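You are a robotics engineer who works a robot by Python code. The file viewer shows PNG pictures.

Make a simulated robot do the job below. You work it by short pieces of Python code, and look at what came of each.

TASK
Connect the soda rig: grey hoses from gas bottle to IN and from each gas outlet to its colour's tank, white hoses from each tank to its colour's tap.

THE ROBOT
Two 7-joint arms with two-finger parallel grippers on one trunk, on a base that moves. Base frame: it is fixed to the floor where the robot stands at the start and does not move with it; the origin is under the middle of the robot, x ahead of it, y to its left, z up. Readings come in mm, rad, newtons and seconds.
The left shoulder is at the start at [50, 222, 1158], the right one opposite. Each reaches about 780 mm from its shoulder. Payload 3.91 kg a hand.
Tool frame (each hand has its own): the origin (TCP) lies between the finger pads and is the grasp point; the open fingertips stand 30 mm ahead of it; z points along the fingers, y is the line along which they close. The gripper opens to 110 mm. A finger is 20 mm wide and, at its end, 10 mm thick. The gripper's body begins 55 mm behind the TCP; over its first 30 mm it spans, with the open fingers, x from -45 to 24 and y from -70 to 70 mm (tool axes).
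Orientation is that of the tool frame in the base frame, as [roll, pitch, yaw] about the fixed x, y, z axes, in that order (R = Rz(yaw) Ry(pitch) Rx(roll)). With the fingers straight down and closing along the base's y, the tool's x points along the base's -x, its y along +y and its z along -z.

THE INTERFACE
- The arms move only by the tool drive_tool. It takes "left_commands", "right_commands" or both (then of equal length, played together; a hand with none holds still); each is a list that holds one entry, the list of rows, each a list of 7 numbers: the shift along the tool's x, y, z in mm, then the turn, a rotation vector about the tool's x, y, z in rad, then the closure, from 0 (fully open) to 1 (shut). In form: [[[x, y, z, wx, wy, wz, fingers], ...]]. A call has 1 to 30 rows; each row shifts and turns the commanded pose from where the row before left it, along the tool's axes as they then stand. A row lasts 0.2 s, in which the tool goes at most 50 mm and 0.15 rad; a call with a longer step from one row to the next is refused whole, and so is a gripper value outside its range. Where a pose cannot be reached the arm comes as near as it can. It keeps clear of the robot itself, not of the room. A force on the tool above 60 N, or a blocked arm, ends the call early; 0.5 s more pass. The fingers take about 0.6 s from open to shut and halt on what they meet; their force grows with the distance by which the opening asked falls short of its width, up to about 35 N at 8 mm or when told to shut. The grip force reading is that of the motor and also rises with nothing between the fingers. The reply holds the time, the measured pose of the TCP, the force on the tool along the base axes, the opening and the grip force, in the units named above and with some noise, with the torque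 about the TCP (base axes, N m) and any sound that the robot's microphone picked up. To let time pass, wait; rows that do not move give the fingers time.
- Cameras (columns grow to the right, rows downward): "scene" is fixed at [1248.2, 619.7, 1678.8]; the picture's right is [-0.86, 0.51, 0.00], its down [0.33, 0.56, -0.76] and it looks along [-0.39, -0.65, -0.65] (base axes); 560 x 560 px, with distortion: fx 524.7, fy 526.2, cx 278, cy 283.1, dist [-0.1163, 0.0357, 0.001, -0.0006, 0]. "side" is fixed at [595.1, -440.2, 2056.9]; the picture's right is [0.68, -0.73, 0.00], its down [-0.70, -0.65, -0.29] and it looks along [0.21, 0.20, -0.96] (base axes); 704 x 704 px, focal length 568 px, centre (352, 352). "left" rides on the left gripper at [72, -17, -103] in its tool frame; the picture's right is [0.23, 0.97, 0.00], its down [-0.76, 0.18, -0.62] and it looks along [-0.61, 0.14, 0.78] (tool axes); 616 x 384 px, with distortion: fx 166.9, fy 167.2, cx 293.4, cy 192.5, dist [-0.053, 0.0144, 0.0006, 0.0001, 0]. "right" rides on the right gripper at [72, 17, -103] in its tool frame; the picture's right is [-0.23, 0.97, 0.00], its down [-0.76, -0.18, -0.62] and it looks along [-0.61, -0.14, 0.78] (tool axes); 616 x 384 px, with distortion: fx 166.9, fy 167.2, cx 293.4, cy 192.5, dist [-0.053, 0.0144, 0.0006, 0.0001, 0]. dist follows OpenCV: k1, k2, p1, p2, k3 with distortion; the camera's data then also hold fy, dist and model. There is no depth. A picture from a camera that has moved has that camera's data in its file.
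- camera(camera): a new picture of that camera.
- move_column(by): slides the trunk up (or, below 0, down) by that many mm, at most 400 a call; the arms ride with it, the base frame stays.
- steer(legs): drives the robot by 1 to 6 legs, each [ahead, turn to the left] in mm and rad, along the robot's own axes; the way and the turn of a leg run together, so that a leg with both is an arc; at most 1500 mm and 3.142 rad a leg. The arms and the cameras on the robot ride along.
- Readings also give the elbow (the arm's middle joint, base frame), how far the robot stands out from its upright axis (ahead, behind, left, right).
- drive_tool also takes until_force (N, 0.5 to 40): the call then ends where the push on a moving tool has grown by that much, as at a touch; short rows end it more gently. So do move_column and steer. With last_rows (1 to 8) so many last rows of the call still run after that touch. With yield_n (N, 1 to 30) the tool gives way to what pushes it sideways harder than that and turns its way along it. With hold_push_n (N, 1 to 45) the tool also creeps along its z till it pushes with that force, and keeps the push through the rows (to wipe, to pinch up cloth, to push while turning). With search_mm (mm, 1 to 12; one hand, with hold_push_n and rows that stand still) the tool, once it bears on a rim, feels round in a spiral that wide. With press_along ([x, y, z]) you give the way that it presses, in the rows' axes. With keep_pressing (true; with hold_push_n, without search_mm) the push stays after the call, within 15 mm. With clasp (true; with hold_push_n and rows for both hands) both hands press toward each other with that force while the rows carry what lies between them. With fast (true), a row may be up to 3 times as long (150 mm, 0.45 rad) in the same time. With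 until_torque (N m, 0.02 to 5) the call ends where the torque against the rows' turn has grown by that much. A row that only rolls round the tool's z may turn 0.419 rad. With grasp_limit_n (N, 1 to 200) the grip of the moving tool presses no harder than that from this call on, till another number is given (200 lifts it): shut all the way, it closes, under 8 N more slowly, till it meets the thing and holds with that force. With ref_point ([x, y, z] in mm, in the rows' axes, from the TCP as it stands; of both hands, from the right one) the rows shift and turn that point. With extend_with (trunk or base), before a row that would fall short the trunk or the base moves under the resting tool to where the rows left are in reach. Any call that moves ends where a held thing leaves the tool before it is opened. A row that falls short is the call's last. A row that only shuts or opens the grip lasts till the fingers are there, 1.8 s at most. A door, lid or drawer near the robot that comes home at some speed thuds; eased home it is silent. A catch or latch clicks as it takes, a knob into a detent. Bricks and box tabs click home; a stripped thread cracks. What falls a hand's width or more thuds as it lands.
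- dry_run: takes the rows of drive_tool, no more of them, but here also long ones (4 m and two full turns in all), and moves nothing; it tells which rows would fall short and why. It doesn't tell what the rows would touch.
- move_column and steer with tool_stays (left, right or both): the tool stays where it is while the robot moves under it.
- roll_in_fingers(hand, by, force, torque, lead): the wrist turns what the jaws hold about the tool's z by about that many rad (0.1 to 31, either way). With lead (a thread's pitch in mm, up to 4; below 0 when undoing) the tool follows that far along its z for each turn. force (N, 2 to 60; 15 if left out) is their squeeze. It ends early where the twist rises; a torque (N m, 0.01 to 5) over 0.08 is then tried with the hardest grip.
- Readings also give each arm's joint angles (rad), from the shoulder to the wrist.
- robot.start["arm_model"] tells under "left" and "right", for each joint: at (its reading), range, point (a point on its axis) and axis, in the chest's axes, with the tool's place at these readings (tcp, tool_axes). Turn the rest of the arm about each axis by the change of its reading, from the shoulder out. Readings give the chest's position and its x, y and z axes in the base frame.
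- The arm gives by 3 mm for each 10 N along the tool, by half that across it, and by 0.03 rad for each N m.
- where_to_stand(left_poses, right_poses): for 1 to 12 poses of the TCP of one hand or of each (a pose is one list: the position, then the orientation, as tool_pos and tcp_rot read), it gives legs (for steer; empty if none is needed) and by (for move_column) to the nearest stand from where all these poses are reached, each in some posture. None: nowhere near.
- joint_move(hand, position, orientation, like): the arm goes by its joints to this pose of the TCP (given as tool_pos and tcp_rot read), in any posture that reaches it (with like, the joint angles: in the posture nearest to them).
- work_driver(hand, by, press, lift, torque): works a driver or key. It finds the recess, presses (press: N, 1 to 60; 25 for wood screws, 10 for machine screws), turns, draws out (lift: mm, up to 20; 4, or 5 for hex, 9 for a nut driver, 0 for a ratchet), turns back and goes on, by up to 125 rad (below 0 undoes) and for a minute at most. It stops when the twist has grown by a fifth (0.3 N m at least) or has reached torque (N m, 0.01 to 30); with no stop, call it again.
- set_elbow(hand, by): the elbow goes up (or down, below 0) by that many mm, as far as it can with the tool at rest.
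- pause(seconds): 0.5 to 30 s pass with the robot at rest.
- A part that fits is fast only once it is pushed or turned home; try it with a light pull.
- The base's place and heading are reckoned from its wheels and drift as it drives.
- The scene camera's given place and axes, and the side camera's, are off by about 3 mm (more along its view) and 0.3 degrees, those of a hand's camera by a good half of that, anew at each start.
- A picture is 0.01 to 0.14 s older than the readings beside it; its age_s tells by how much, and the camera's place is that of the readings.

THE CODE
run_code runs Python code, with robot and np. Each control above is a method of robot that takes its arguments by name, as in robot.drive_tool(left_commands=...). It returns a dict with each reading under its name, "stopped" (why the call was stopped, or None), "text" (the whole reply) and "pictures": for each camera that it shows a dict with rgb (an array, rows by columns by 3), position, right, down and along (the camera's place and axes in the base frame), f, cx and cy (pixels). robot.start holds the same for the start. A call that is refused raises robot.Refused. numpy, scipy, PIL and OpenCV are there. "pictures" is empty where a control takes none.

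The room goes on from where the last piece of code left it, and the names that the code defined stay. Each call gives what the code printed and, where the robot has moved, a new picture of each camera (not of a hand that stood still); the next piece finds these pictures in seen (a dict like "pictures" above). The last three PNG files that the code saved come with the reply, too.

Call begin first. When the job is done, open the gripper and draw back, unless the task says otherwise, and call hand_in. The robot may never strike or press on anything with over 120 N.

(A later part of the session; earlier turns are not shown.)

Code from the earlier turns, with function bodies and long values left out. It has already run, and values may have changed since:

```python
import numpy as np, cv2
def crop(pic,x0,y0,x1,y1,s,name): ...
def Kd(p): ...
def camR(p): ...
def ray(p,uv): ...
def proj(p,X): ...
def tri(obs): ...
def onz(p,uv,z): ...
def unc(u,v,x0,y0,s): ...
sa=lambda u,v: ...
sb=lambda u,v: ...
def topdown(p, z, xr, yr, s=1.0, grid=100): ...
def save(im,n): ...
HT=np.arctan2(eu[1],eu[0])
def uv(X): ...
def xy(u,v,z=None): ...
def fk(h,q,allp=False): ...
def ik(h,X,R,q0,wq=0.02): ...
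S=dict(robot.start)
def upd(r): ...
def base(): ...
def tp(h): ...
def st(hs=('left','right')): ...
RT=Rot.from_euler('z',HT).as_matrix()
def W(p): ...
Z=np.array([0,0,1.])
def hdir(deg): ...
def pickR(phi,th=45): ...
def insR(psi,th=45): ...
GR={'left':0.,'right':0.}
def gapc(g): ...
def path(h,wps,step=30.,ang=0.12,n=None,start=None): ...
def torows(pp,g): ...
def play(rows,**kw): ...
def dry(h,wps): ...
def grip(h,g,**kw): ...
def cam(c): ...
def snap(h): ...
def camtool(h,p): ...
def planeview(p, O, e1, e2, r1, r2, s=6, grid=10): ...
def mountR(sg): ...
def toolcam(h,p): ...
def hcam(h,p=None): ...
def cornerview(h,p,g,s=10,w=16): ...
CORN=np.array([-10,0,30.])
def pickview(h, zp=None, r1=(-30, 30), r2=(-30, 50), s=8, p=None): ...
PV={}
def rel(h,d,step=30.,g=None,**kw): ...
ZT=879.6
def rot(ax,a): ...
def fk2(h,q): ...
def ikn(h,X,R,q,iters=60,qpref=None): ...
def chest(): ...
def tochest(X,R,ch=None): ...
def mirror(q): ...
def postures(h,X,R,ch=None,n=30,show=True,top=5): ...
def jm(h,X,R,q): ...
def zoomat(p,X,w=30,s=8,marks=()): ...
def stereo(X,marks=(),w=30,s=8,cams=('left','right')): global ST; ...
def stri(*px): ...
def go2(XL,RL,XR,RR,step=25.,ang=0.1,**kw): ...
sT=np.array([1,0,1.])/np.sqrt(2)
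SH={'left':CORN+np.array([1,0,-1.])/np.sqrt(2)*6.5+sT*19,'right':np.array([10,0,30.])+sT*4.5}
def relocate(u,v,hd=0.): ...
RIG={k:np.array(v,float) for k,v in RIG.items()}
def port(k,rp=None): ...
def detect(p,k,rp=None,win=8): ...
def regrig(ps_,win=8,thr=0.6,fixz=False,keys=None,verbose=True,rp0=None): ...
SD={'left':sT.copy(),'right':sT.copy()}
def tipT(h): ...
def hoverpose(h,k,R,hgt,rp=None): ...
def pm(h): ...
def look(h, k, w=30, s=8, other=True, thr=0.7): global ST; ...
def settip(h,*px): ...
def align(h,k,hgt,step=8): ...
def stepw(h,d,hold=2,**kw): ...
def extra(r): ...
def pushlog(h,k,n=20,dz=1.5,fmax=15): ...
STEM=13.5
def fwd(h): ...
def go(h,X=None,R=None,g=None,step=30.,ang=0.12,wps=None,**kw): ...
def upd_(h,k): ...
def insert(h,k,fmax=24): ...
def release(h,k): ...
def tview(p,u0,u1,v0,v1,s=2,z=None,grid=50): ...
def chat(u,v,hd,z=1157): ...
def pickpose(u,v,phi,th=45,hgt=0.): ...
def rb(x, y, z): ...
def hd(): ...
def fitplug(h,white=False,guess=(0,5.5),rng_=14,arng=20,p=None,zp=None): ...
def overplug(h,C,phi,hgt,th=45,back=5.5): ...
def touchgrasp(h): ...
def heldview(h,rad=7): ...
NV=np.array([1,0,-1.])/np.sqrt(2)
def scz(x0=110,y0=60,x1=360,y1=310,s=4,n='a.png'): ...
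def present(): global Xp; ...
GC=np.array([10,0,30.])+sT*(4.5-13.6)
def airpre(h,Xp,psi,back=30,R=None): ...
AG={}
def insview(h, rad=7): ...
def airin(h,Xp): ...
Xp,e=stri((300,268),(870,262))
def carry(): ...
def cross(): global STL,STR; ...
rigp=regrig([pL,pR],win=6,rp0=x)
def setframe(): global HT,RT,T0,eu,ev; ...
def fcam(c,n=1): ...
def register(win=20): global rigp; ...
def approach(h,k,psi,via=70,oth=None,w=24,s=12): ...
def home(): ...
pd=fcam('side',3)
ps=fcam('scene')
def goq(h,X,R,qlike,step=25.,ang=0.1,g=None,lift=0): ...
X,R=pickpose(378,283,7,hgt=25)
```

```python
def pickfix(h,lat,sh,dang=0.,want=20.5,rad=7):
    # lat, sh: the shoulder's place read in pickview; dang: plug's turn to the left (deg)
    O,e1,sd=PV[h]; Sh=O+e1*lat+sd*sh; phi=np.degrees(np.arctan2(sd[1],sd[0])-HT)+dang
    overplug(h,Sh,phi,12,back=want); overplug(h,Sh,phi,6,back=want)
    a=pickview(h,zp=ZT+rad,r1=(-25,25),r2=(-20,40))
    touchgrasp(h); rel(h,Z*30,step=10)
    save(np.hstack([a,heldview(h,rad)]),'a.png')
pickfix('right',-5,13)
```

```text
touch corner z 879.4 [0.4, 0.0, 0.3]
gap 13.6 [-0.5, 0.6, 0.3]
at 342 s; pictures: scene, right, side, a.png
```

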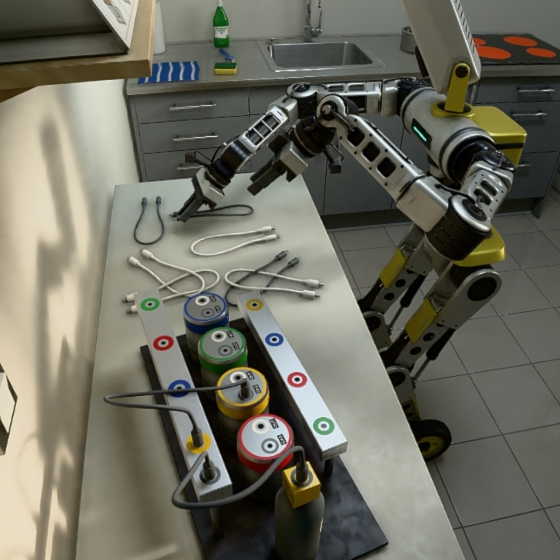

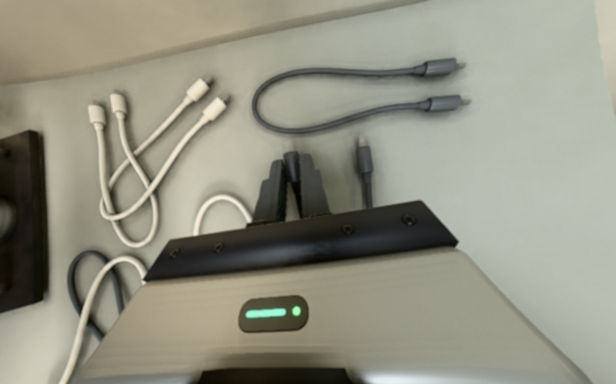

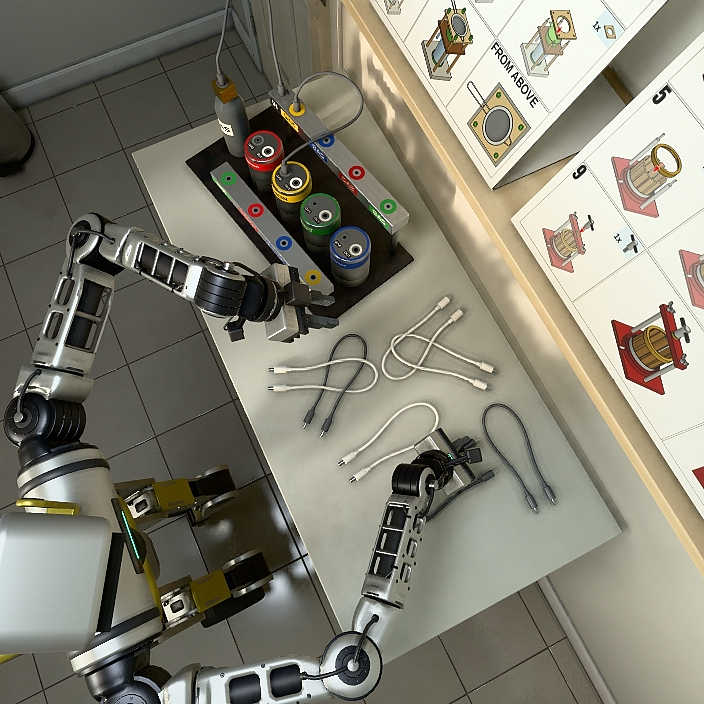

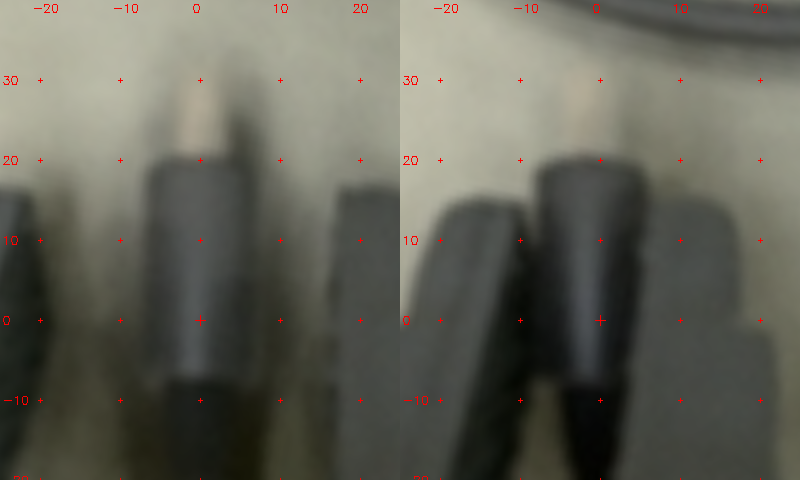

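```python
SH['right']=CORN+NV*6.5+sT*18.7+np.array([0,-1.,0])
X,R=tp('right')
go('right',wps=[(W([330,270,1130]),R),(W([220,300,1310]),R)],step=14)
QI=[2.0,0.3,-1.2,1.5,1.4,-1.55,0.7]
def present(h,dy=44):
    global Xp
    sg=1 if h=='right' else -1; o='left' if h=='right' else 'right'
    goq(h,rb(454,sg*dy,1320),insR(hd()+sg*25),QI,step=20,ang=0.08)
    go(o,rb(490,sg*200,1050),insR(hd()-sg*25),g=gapc(50)); upd(robot.pause(seconds=3)); st()
    Xp=rb(595,sg*50,1018)
    save(stereo(Xp,[Xp],w=58,s=5),'a.png')
present('right',20)
```

```text
t 362.3 stop None base uv [-326.5  386.1] hd -0.013 chest z 1159.3 out [528.0, 293.0, 546.0, 359.0]
  left uvz [ 164.6  578.4 1052.2] F [-0.7, 0.6, 0.4] gap 50.5 gf 0.1 q [1.5, 1.13, -1.4, 2.13, 1.14, -1.03, 0.67]
  right uvz [ 126.8  402.4 1320.5] F [-0.6, 0.6, -1.3] gap 13.6 gf 34.6 q [2.14, 0.3, -1.25, 1.56, 1.5, -1.55, 0.9]
at 363 s; pictures: scene, right, left, side, a.png
```

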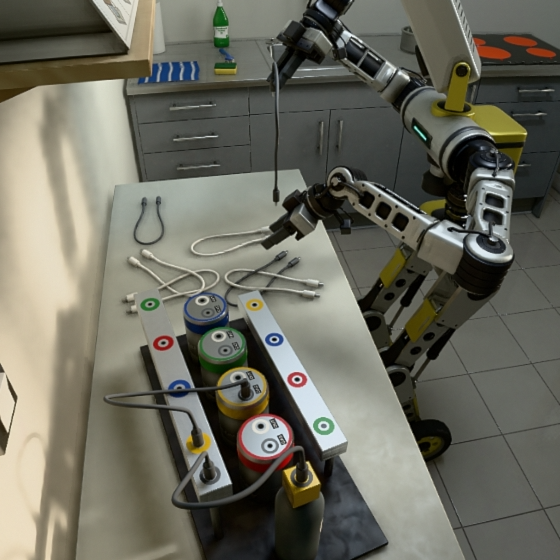

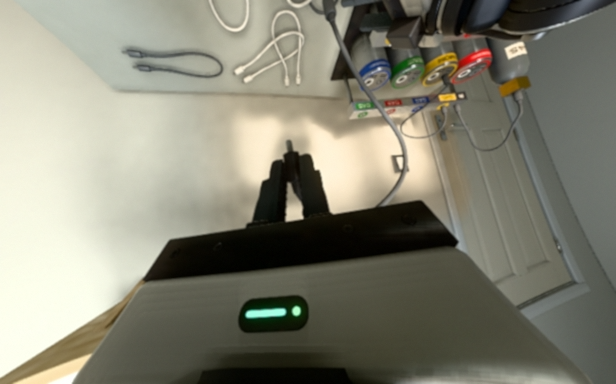

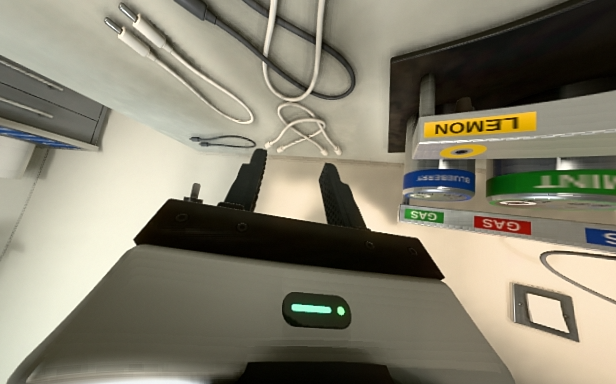

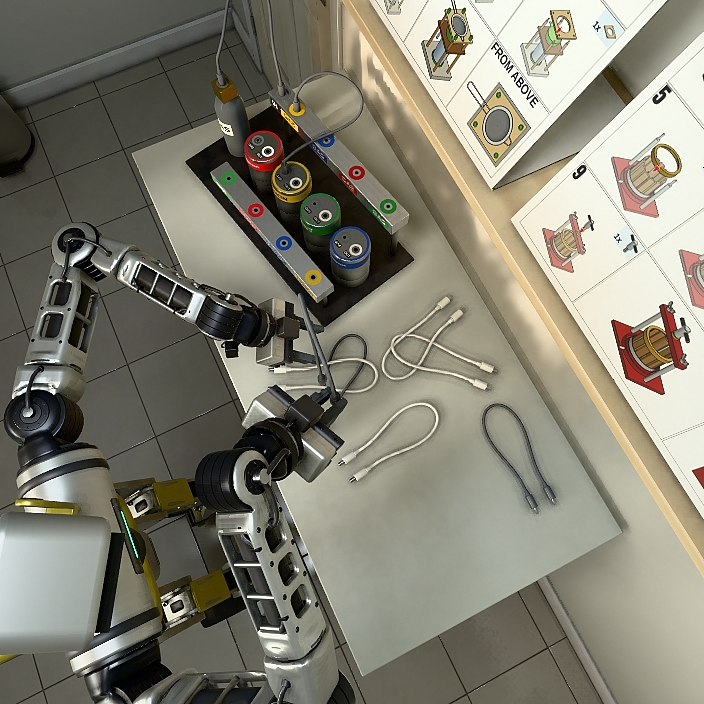

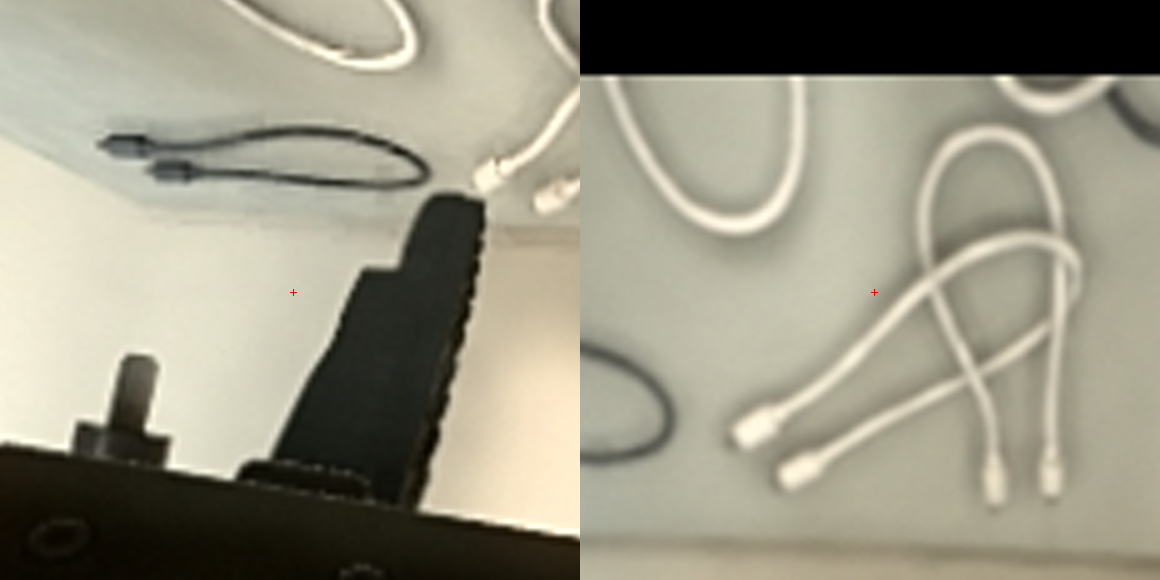

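```python
ps=fcam('scene');pd=fcam('side')
print(uv(tri([(ps,(276,194)),(pd,(322,380))])[0]))
go('right',W([175,340,1310]),insR(hd()+5),step=12,ang=0.06); upd(robot.pause(seconds=3)); st(['right'])
Xp=W([225,425,1040])
save(stereo(Xp,[Xp],w=58,s=5),'a.png')
```

```text
[ 157.5  489.5 1088.5]
t 371.9 stop None base uv [-326.5  386.1] hd -0.013 chest z 1159.3 out [529.0, 293.0, 546.0, 371.0]
  right uvz [ 176.1  338.7 1308.6] F [0.1, 0.2, 0.3] gap 13.6 gf 35.5 q [2.14, 0.35, -1.35, 1.5, 1.39, -1.65, 1.06]
at 373 s; pictures: scene, right, side, a.png
```

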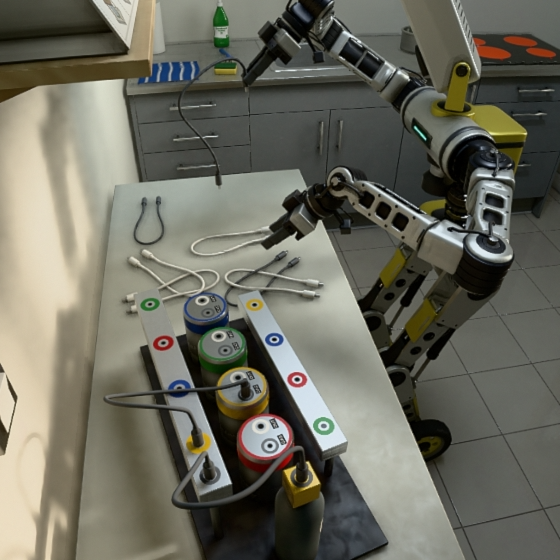

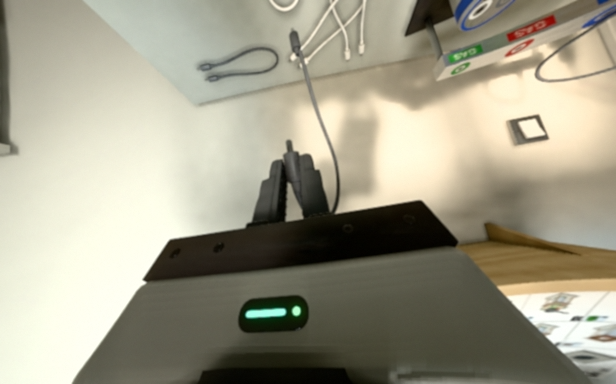

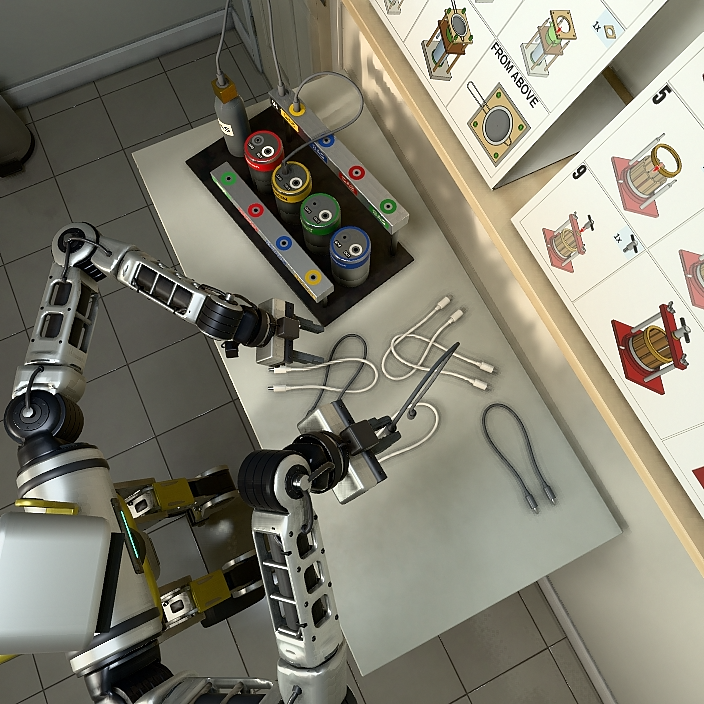

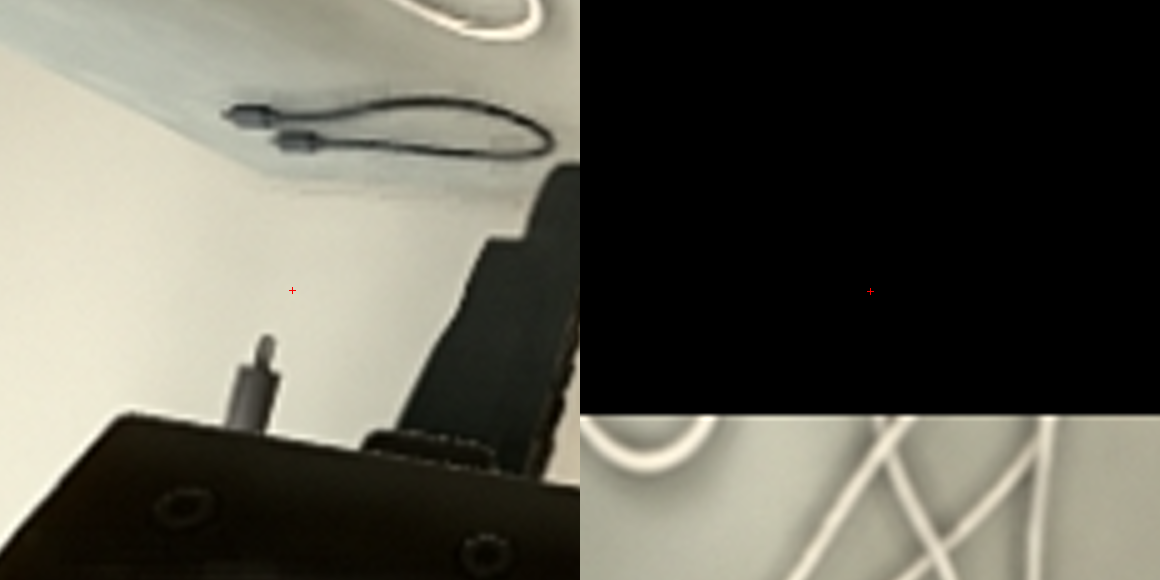

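```python
pL=ST[0][0];pR=ST[1][0]
Xp,e=tri([(pL,ST[0][1](252,403)),(pR,(295,42))]);print(uv(Xp),e)
print(uv(tri([(fcam('scene'),(218.5,179)),(fcam('side'),(413,413))])[0]))
airpre('left',Xp,hd()-25,35); st(['left'])
```

```text
[ 270.   371.4 1073.2] [np.float64(0.6541398495914306), np.float64(0.6541398495917428)]
[ 274.9  369.4 1071.6]
t 377.6 stop None base uv [-326.5  386.1] hd -0.013 chest z 1158.2 out [591.0, 293.0, 393.0, 370.0]
  left uvz [ 225.1  392.7 1091.2] F [0.1, 0.7, -0.3] gap 50.5 gf 0.1 q [1.63, 0.44, -1.43, 1.7, 1.06, -1.2, 0.89]
at 378 s; pictures: scene, left, side, a.png
```

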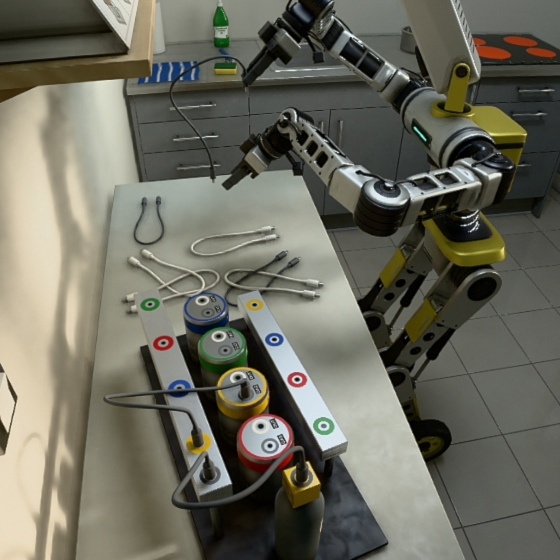

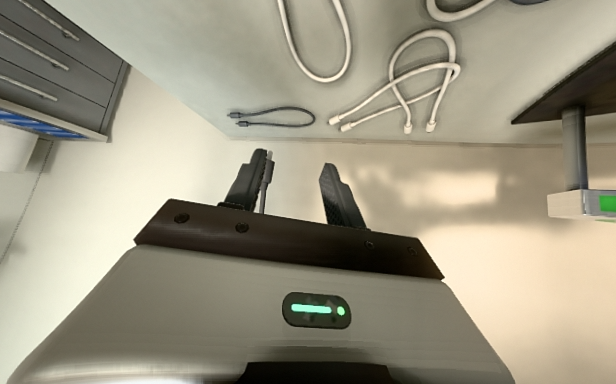

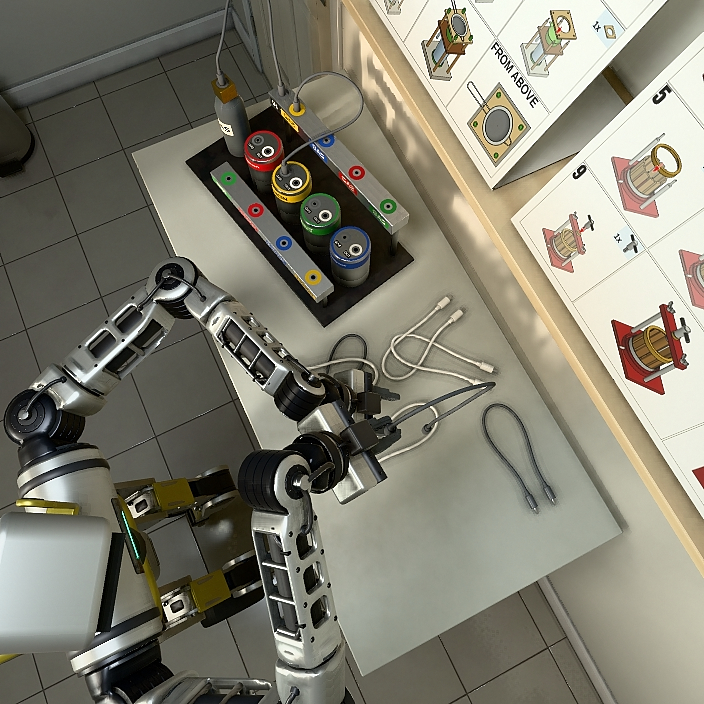

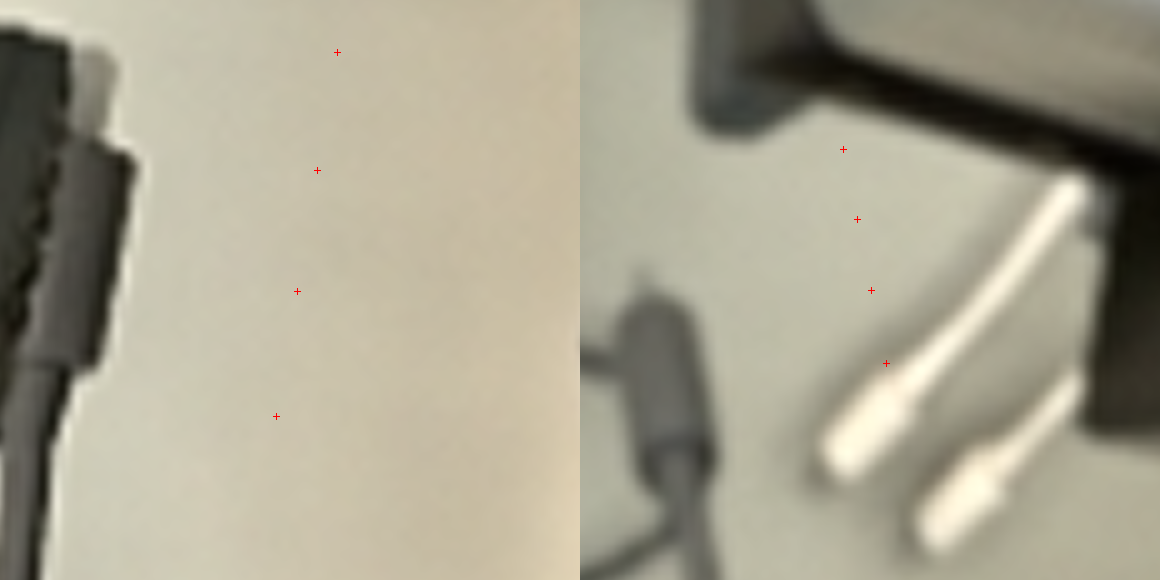

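```python
ims=[]
for i in range(6):
    robot.pause(seconds=3); p=cam('side'); ims.append(cv2.resize(p['rgb'][350:490,380:520],None,fx=1.5,fy=1.5,interpolation=cv2.INTER_CUBIC))
save(np.hstack(ims),'a.png')
upd(robot.pause(seconds=0.5))
save(stereo(Xp,[Xp],w=72,s=4),'b.png')
```

```text
at 396 s; pictures: scene, side, a.png, b.png
```

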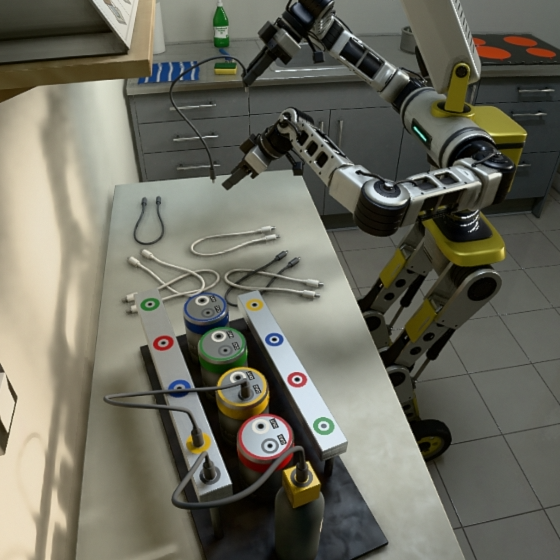

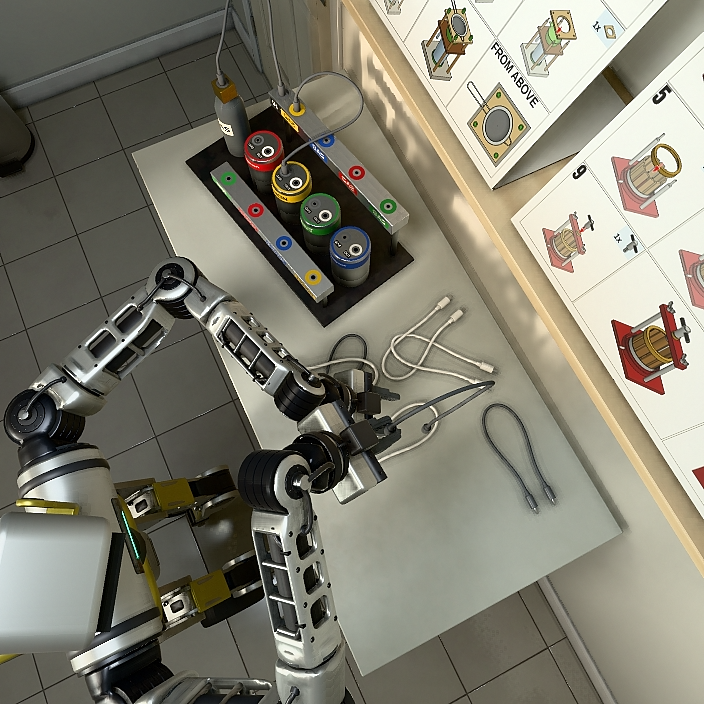

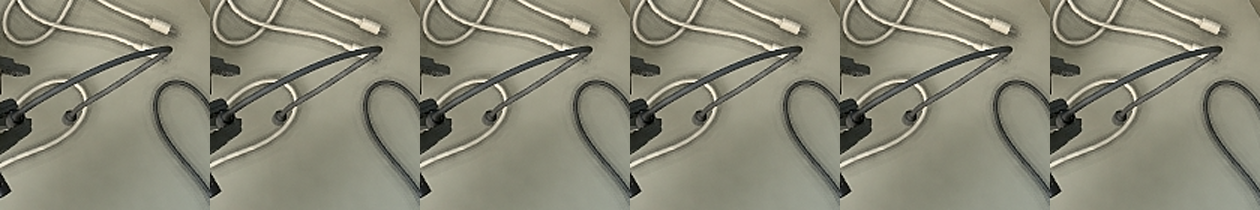

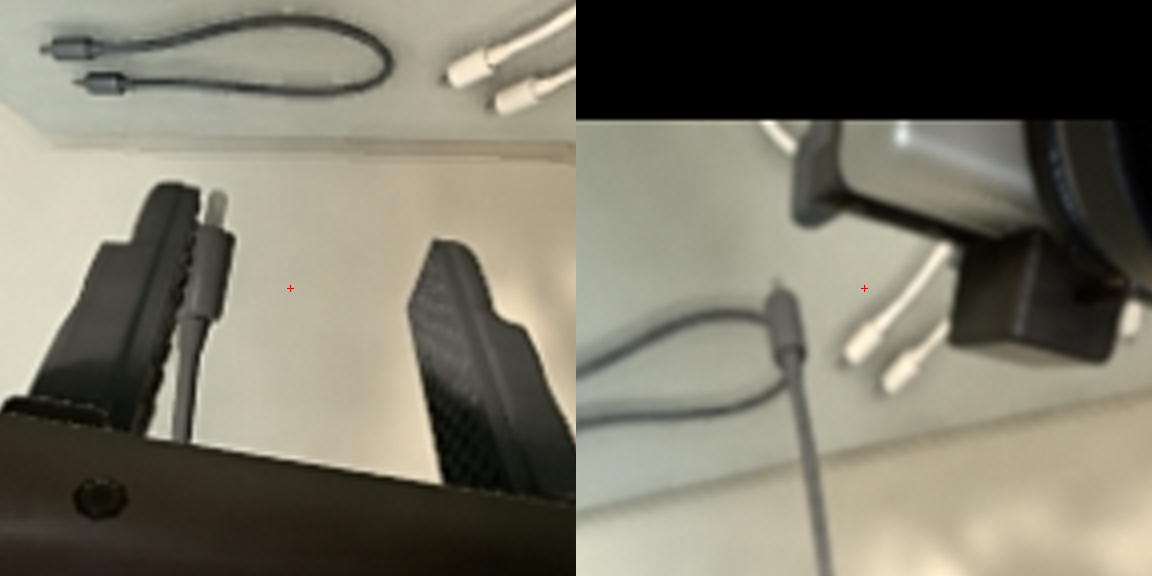

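```python
Xp,e=stri((207,274),(784,325)); Xt,e2=stri((217,190),(775,279)); ax=Xt-Xp; print(uv(Xp),e,np.linalg.norm(ax),np.round(RT.T@ax/np.linalg.norm(ax),3).tolist())
def airpre(h,Xp,psi,back=30,R=None,direct=False):
    R=insR(psi) if R is None else R; Xg=Xp-R@GC; AG[h]=R
    go(h,wps=([] if direct else [(Xg-hdir(psi)*(back+35),R)])+[(Xg-hdir(psi)*back,R)],step=20); upd(robot.pause(seconds=0.5))
    ax=R@sT
    save(stereo(Xp,[Xp-ax*13.6,Xp,Xp+ax*13.6,Xp+ax*27],w=29,s=10),'a.png')
airpre('left',Xp,hd()-25,38,direct=True)
```

```text
[ 282.9  338.8 1067.4] [np.float64(0.7686362449287941), np.float64(0.7686362449289058)] 26.628820441784924 [0.058, -0.055, -0.997]
at 398 s; pictures: scene, left, side, a.png
```

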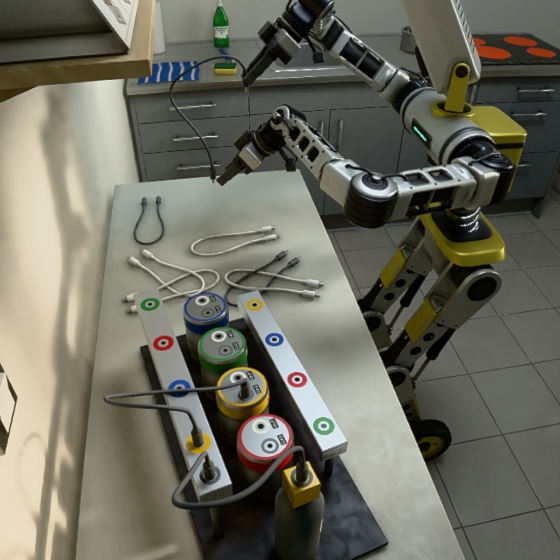

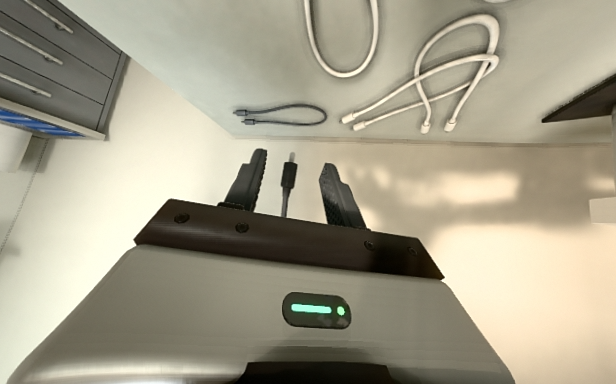

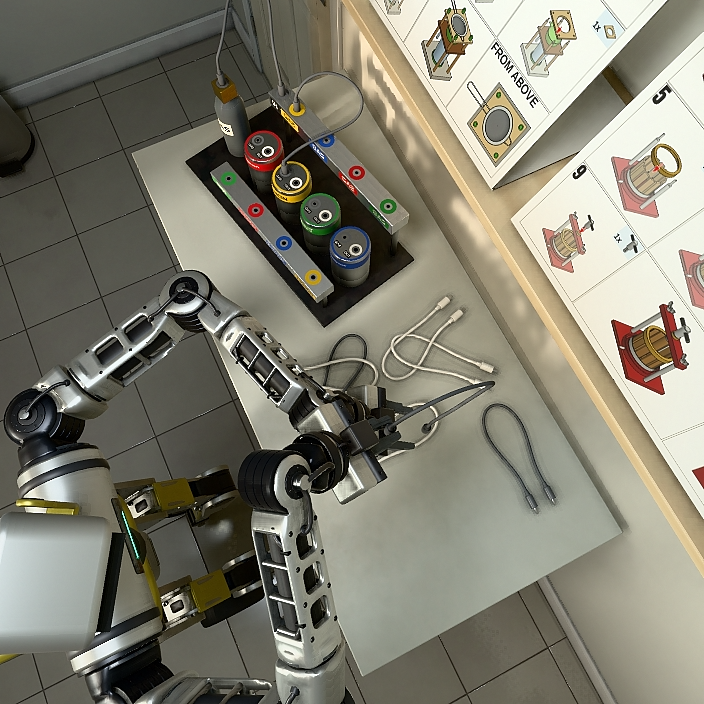

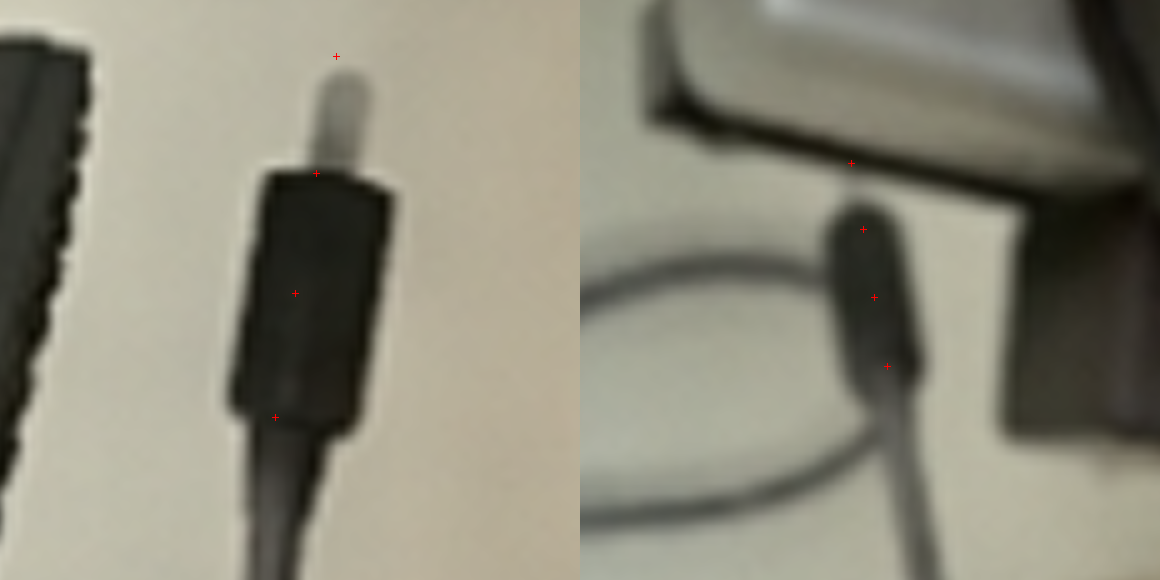

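```python
def airgrab(h,Xp):
    airin(h,Xp); a=insview(h); grip(h,1.0); print('gap',S[h+'_finger_gap'])
    SH[h]=GC+sT*13.6; SD[h]=sT.copy(); save(np.hstack([a,insview(h)]),'b.png')
Xp,e=stri((312,305),(874,302));print(uv(Xp),e)
airgrab('left',Xp)
go2(rb(520,110,1130),insR(hd()-25),rb(520,-90,1300),insR(hd()+15),step=20)
cross(); st()
```

```text
[ 284.1  339.4 1067.8] [np.float64(1.02226343559196), np.float64(1.0222634355918745)]
gap 13.2
t 404.3 stop None base uv [-326.5  386. ] hd -0.013 chest z 1162.2 out [581.0, 293.0, 440.0, 447.0]
  left uvz [ 223.1  448.4 1199.4] F [0.0, -0.4, -0.9] gap 13.2 gf 34.9 q [1.73, 0.58, -1.21, 1.61, 1.42, -1.28, 0.4]
  right uvz [ 222.2  309.1 1201.3] F [0.3, 0.7, 0.1] gap 13.6 gf 34.8 q [1.79, 0.62, -1.3, 1.61, 1.48, -1.23, 0.39]
at 405 s; pictures: scene, right, left, side, b.png, a.png
```

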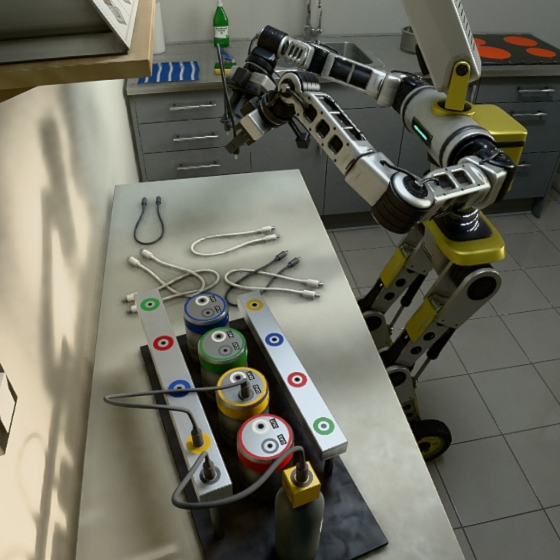

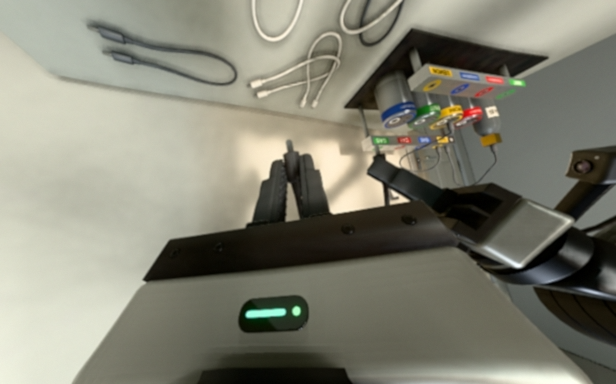

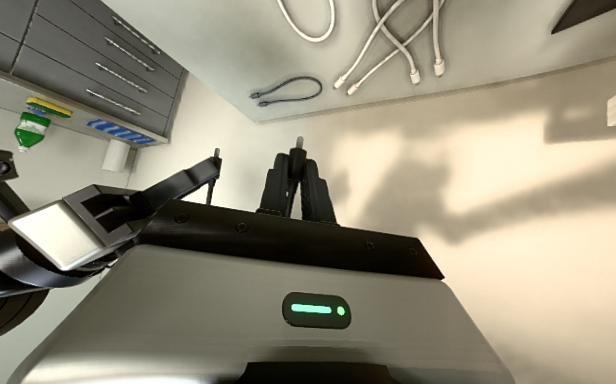

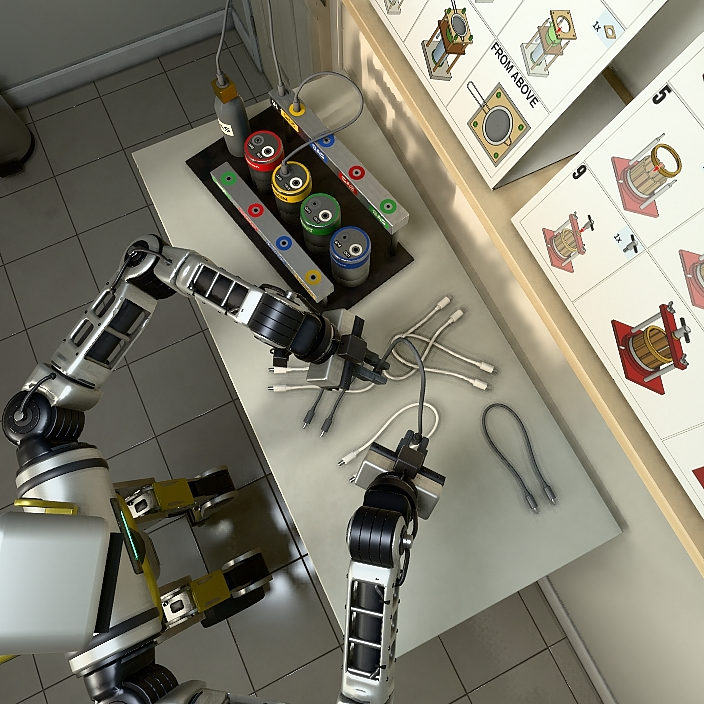

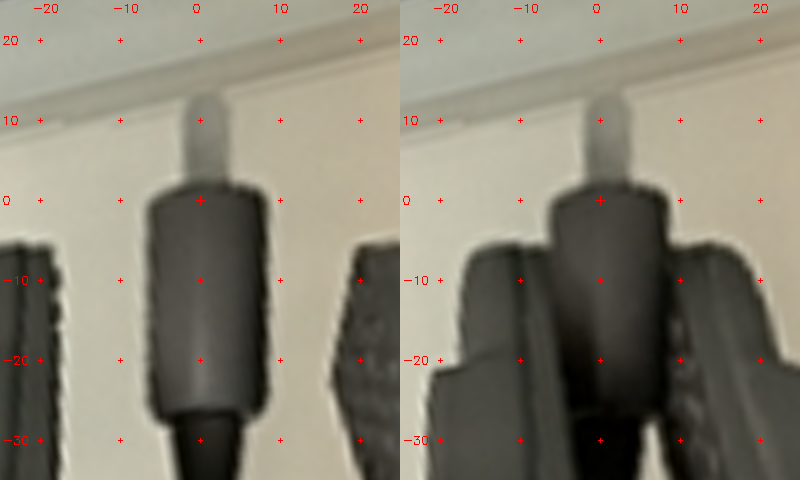

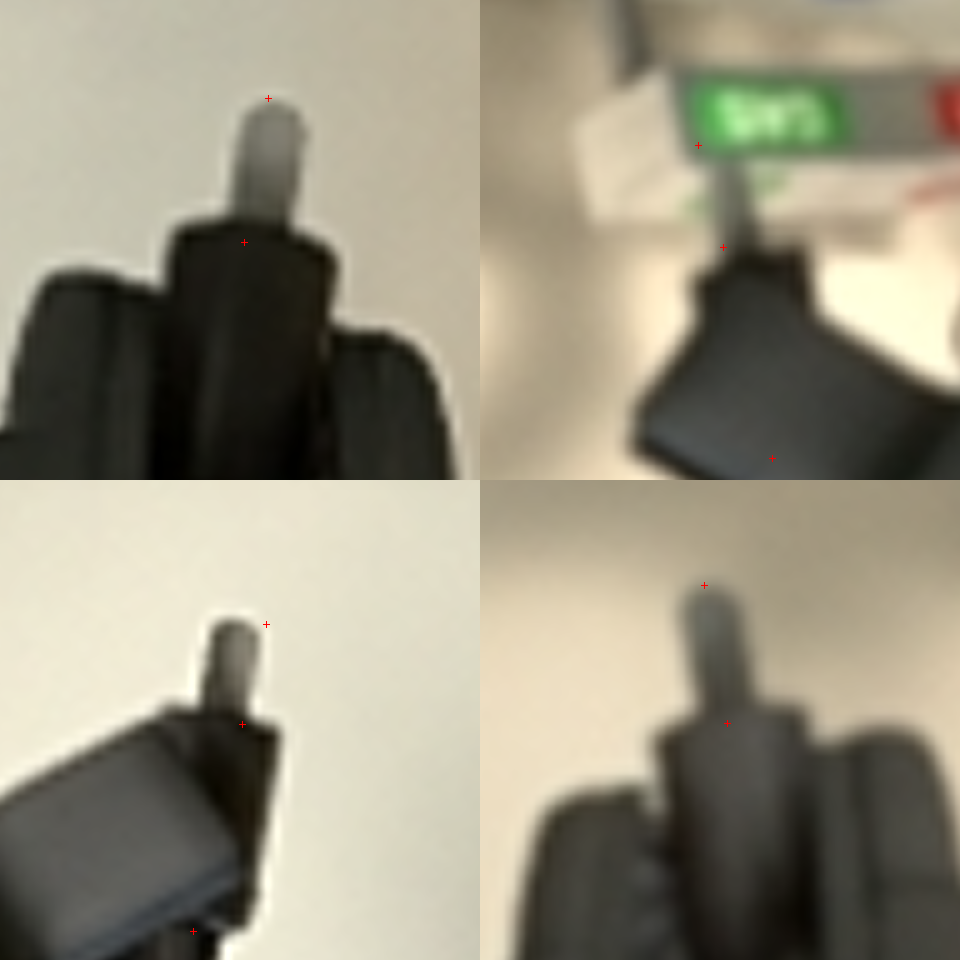

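```python
def regcam(h):
    # hand camera whose pose is corrected so that it sees the rig at rigp
    q=hcam(h); y=regrig([q],win=6,thr=0.7,verbose=False); q['dR']=np.eye(3); q['X2']=q['X']; q['R2']=q['R']
    if y is not None:
        Rd=rot([0,0,1],rigp[3]-y[3]); q['position']=rigp[:3]+Rd@(q['position']-y[:3]); q['X2']=rigp[:3]+Rd@(q['X']-y[:3]); q['R2']=Rd@q['R']
        for a in('right','down','along'): q[a]=Rd@q[a]
    return q
def crossreg(move=True):
    global CR
    if move: go2(rb(550,70,1200),insR(hd()-38),rb(550,-70,1200),insR(hd()+38),step=20)
    cs={h:regcam(h) for h in('left','right')}; CR={}; rows=[]
    for h in cs:
        m=[cs[h]['X2']+cs[h]['R2']@(SH[h]+SD[h]*d) for d in(-27,0,STEM)]; ims=[];CR[h]=[]
        for o in cs:
            im,f=zoomat(cs[o],m[1]+(m[0]-m[1])*0.2,24,10,m); ims.append((255*(im/255.)**0.65).astype(np.uint8)); CR[h].append((cs[o],f))
        rows.append(np.hstack(ims))
    save(np.vstack(rows),'a.png')
def crosstip(h,a,b,tilt=0.):
    # a,b: tip pixel in the left and right tile; tilt: degrees that the stem leans toward its own hand
    oy=0 if h=='left' else 480; (p,f),(q,g)=CR[h]
    Xt,e=tri([(p,f(a[0],a[1]-oy)),(q,g(b[0]-480,b[1]-oy))]); c=p if h=='left' else q
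    t=c['R2'].T@(Xt-c['X2']); d=t-tipT(h); print(h,'tip shift: along %.1f lateral %.1f depth %.1f'%(d@sT,d[1],d@NV),np.round(e,1))
    SD[h]=rot([0,1,0],np.radians(tilt))@SD[h]; SH[h]=t-SD[h]*STEM
carry()
relocate(-320,850,np.radians(10)); register(); crossreg(); st()
```

```text
rig moved in odometry by [ -0.8 -11.8] -1.5 z 1015.1
base [-309.9  839.8] 8.2
t 417.7 stop None base uv [-309.9  839.8] hd 0.143 chest z 1160.3 out [582.0, 293.0, 439.0, 448.0]
  left uvz [ 222.4  986.9 1199.8] F [0.7, 0.4, 1.7] gap 13.2 gf 35.1 q [1.72, 0.57, -1.2, 1.6, 1.42, -1.29, 0.39]
  right uvz [ 244.   848.8 1199.5] F [-0.8, 0.3, -0.7] gap 13.6 gf 34.9 q [1.77, 0.61, -1.27, 1.62, 1.46, -1.24, 0.4]
at 418 s; pictures: scene, right, left, side, a.png
```

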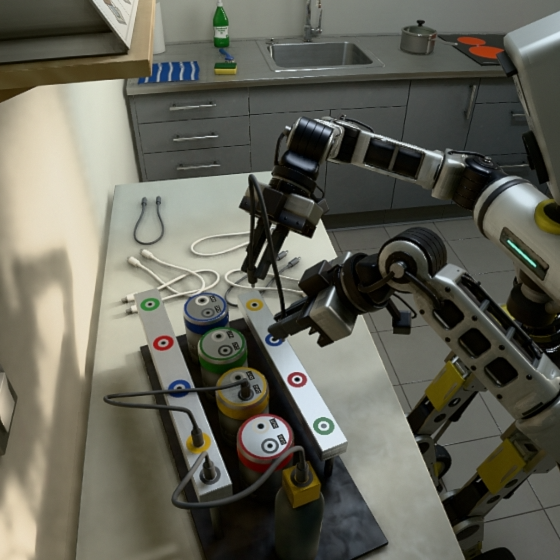

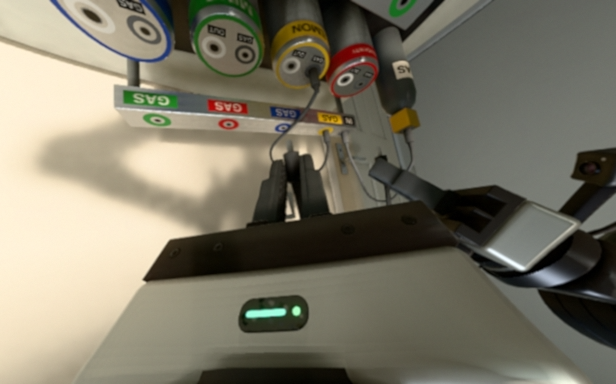

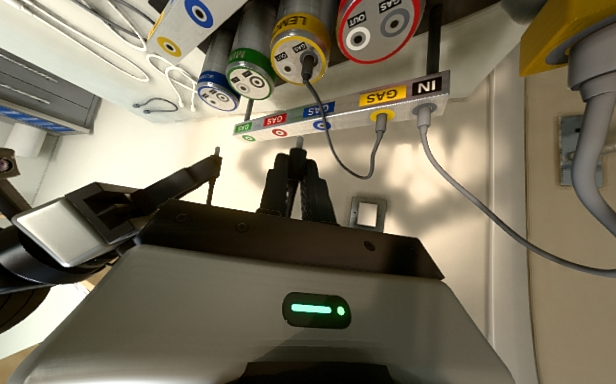

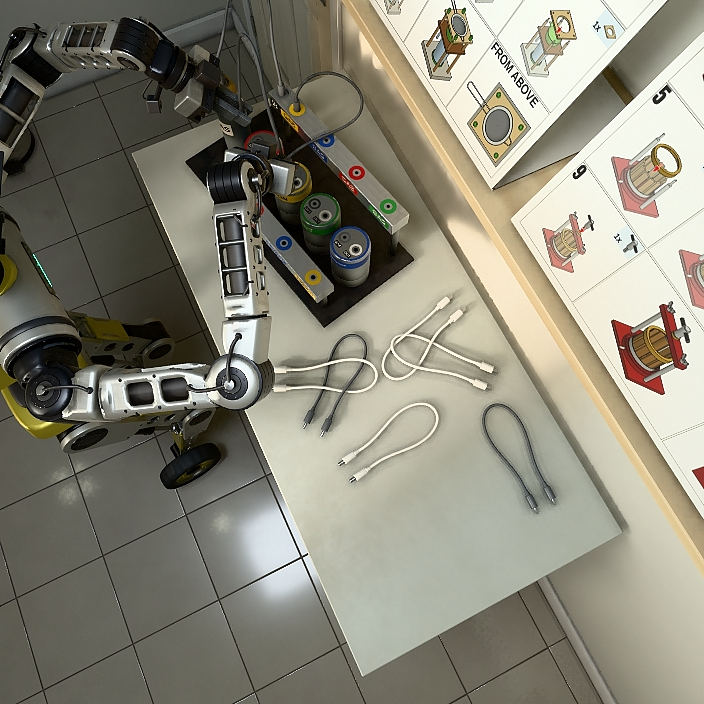

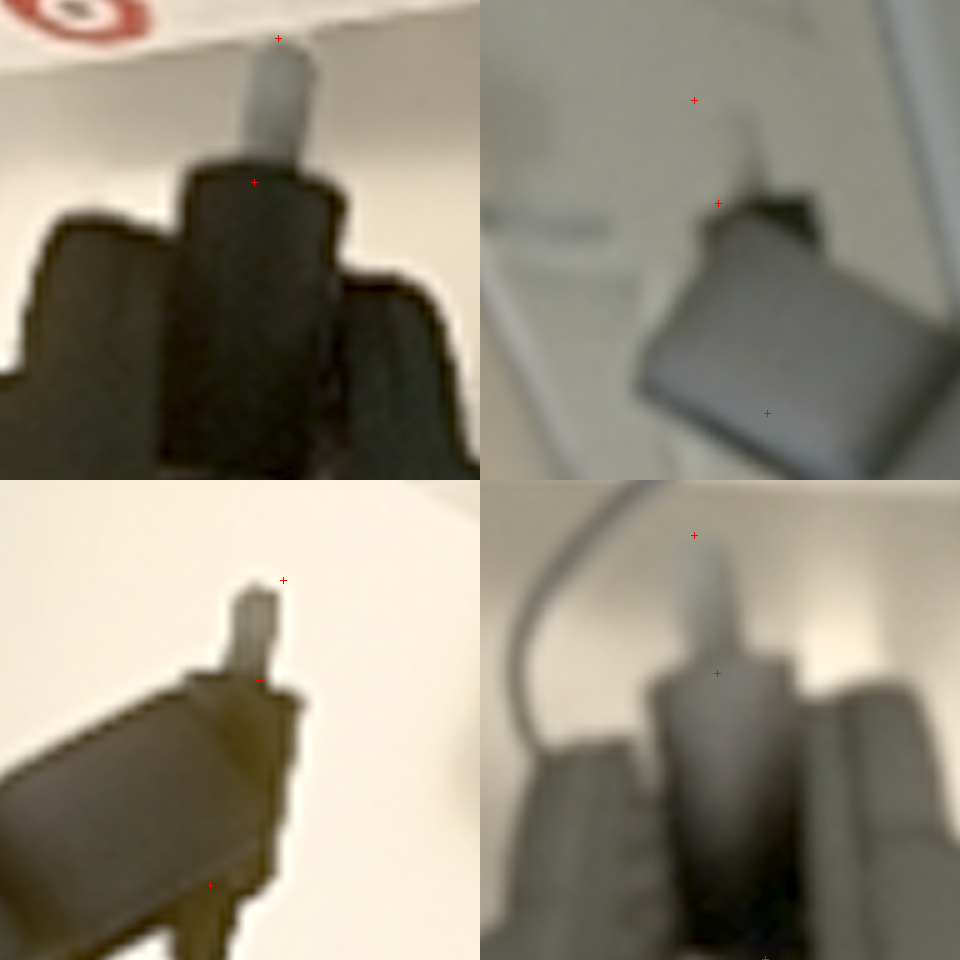

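```python
crosstip('left',(282,41),(736,106)); crosstip('right',(259,586),(701,537),tilt=5)
def thof(h): return np.degrees(np.arctan2(SD[h][2],SD[h][0]))
def approach(h,k,psi,via=70,oth=None,w=24,s=12):
    R=insR(psi,thof(h)); X=hoverpose(h,k,R,12)
    if oth is None: go(h,X+Z*via,R,step=20)
    elif h=='left': go2(X+Z*via,R,*oth,step=20)
    else: go2(*oth,X+Z*via,R,step=20)
    go(h,X+Z*18,R,step=15); look(h,k,other=False); align(h,k,8)
    save(look(h,k,w=w,s=s),'a.png'); st()
approach('right','gG',22,oth=(W([290,930,1190]),insR(-35)))
```

```text
left tip shift: along -2.3 lateral -0.2 depth 4.4 [0.1 0.1]
right tip shift: along -1.7 lateral 0.8 depth 2.5 [0.2 0.2]
tip-port fwd 0.4 left -1.2 up 28.4  rig [ 302.5  886.8 1015.9]
tip-port fwd 0.7 left 0.7 up 10.6  rig [ 302.6  886.3 1015. ]
t 422.3 stop None base uv [-309.9  839.8] hd 0.143 chest z 1158.5 out [730.0, 293.0, 364.0, 433.0]
  left uvz [ 292.3  931.5 1189.8] F [-0.3, 0.5, 0.2] gap 13.2 gf 35.1 q [1.73, 0.3, -1.24, 1.2, 1.45, -1.2, 0.16]
  right uvz [ 409.6  753.7 1108.5] F [0.4, 0.2, -0.2] gap 13.6 gf 34.9 q [1.61, 0.57, -1.39, 1.16, 1.2, -0.96, 0.42]
at 422 s; pictures: scene, right, left, side, a.png
```

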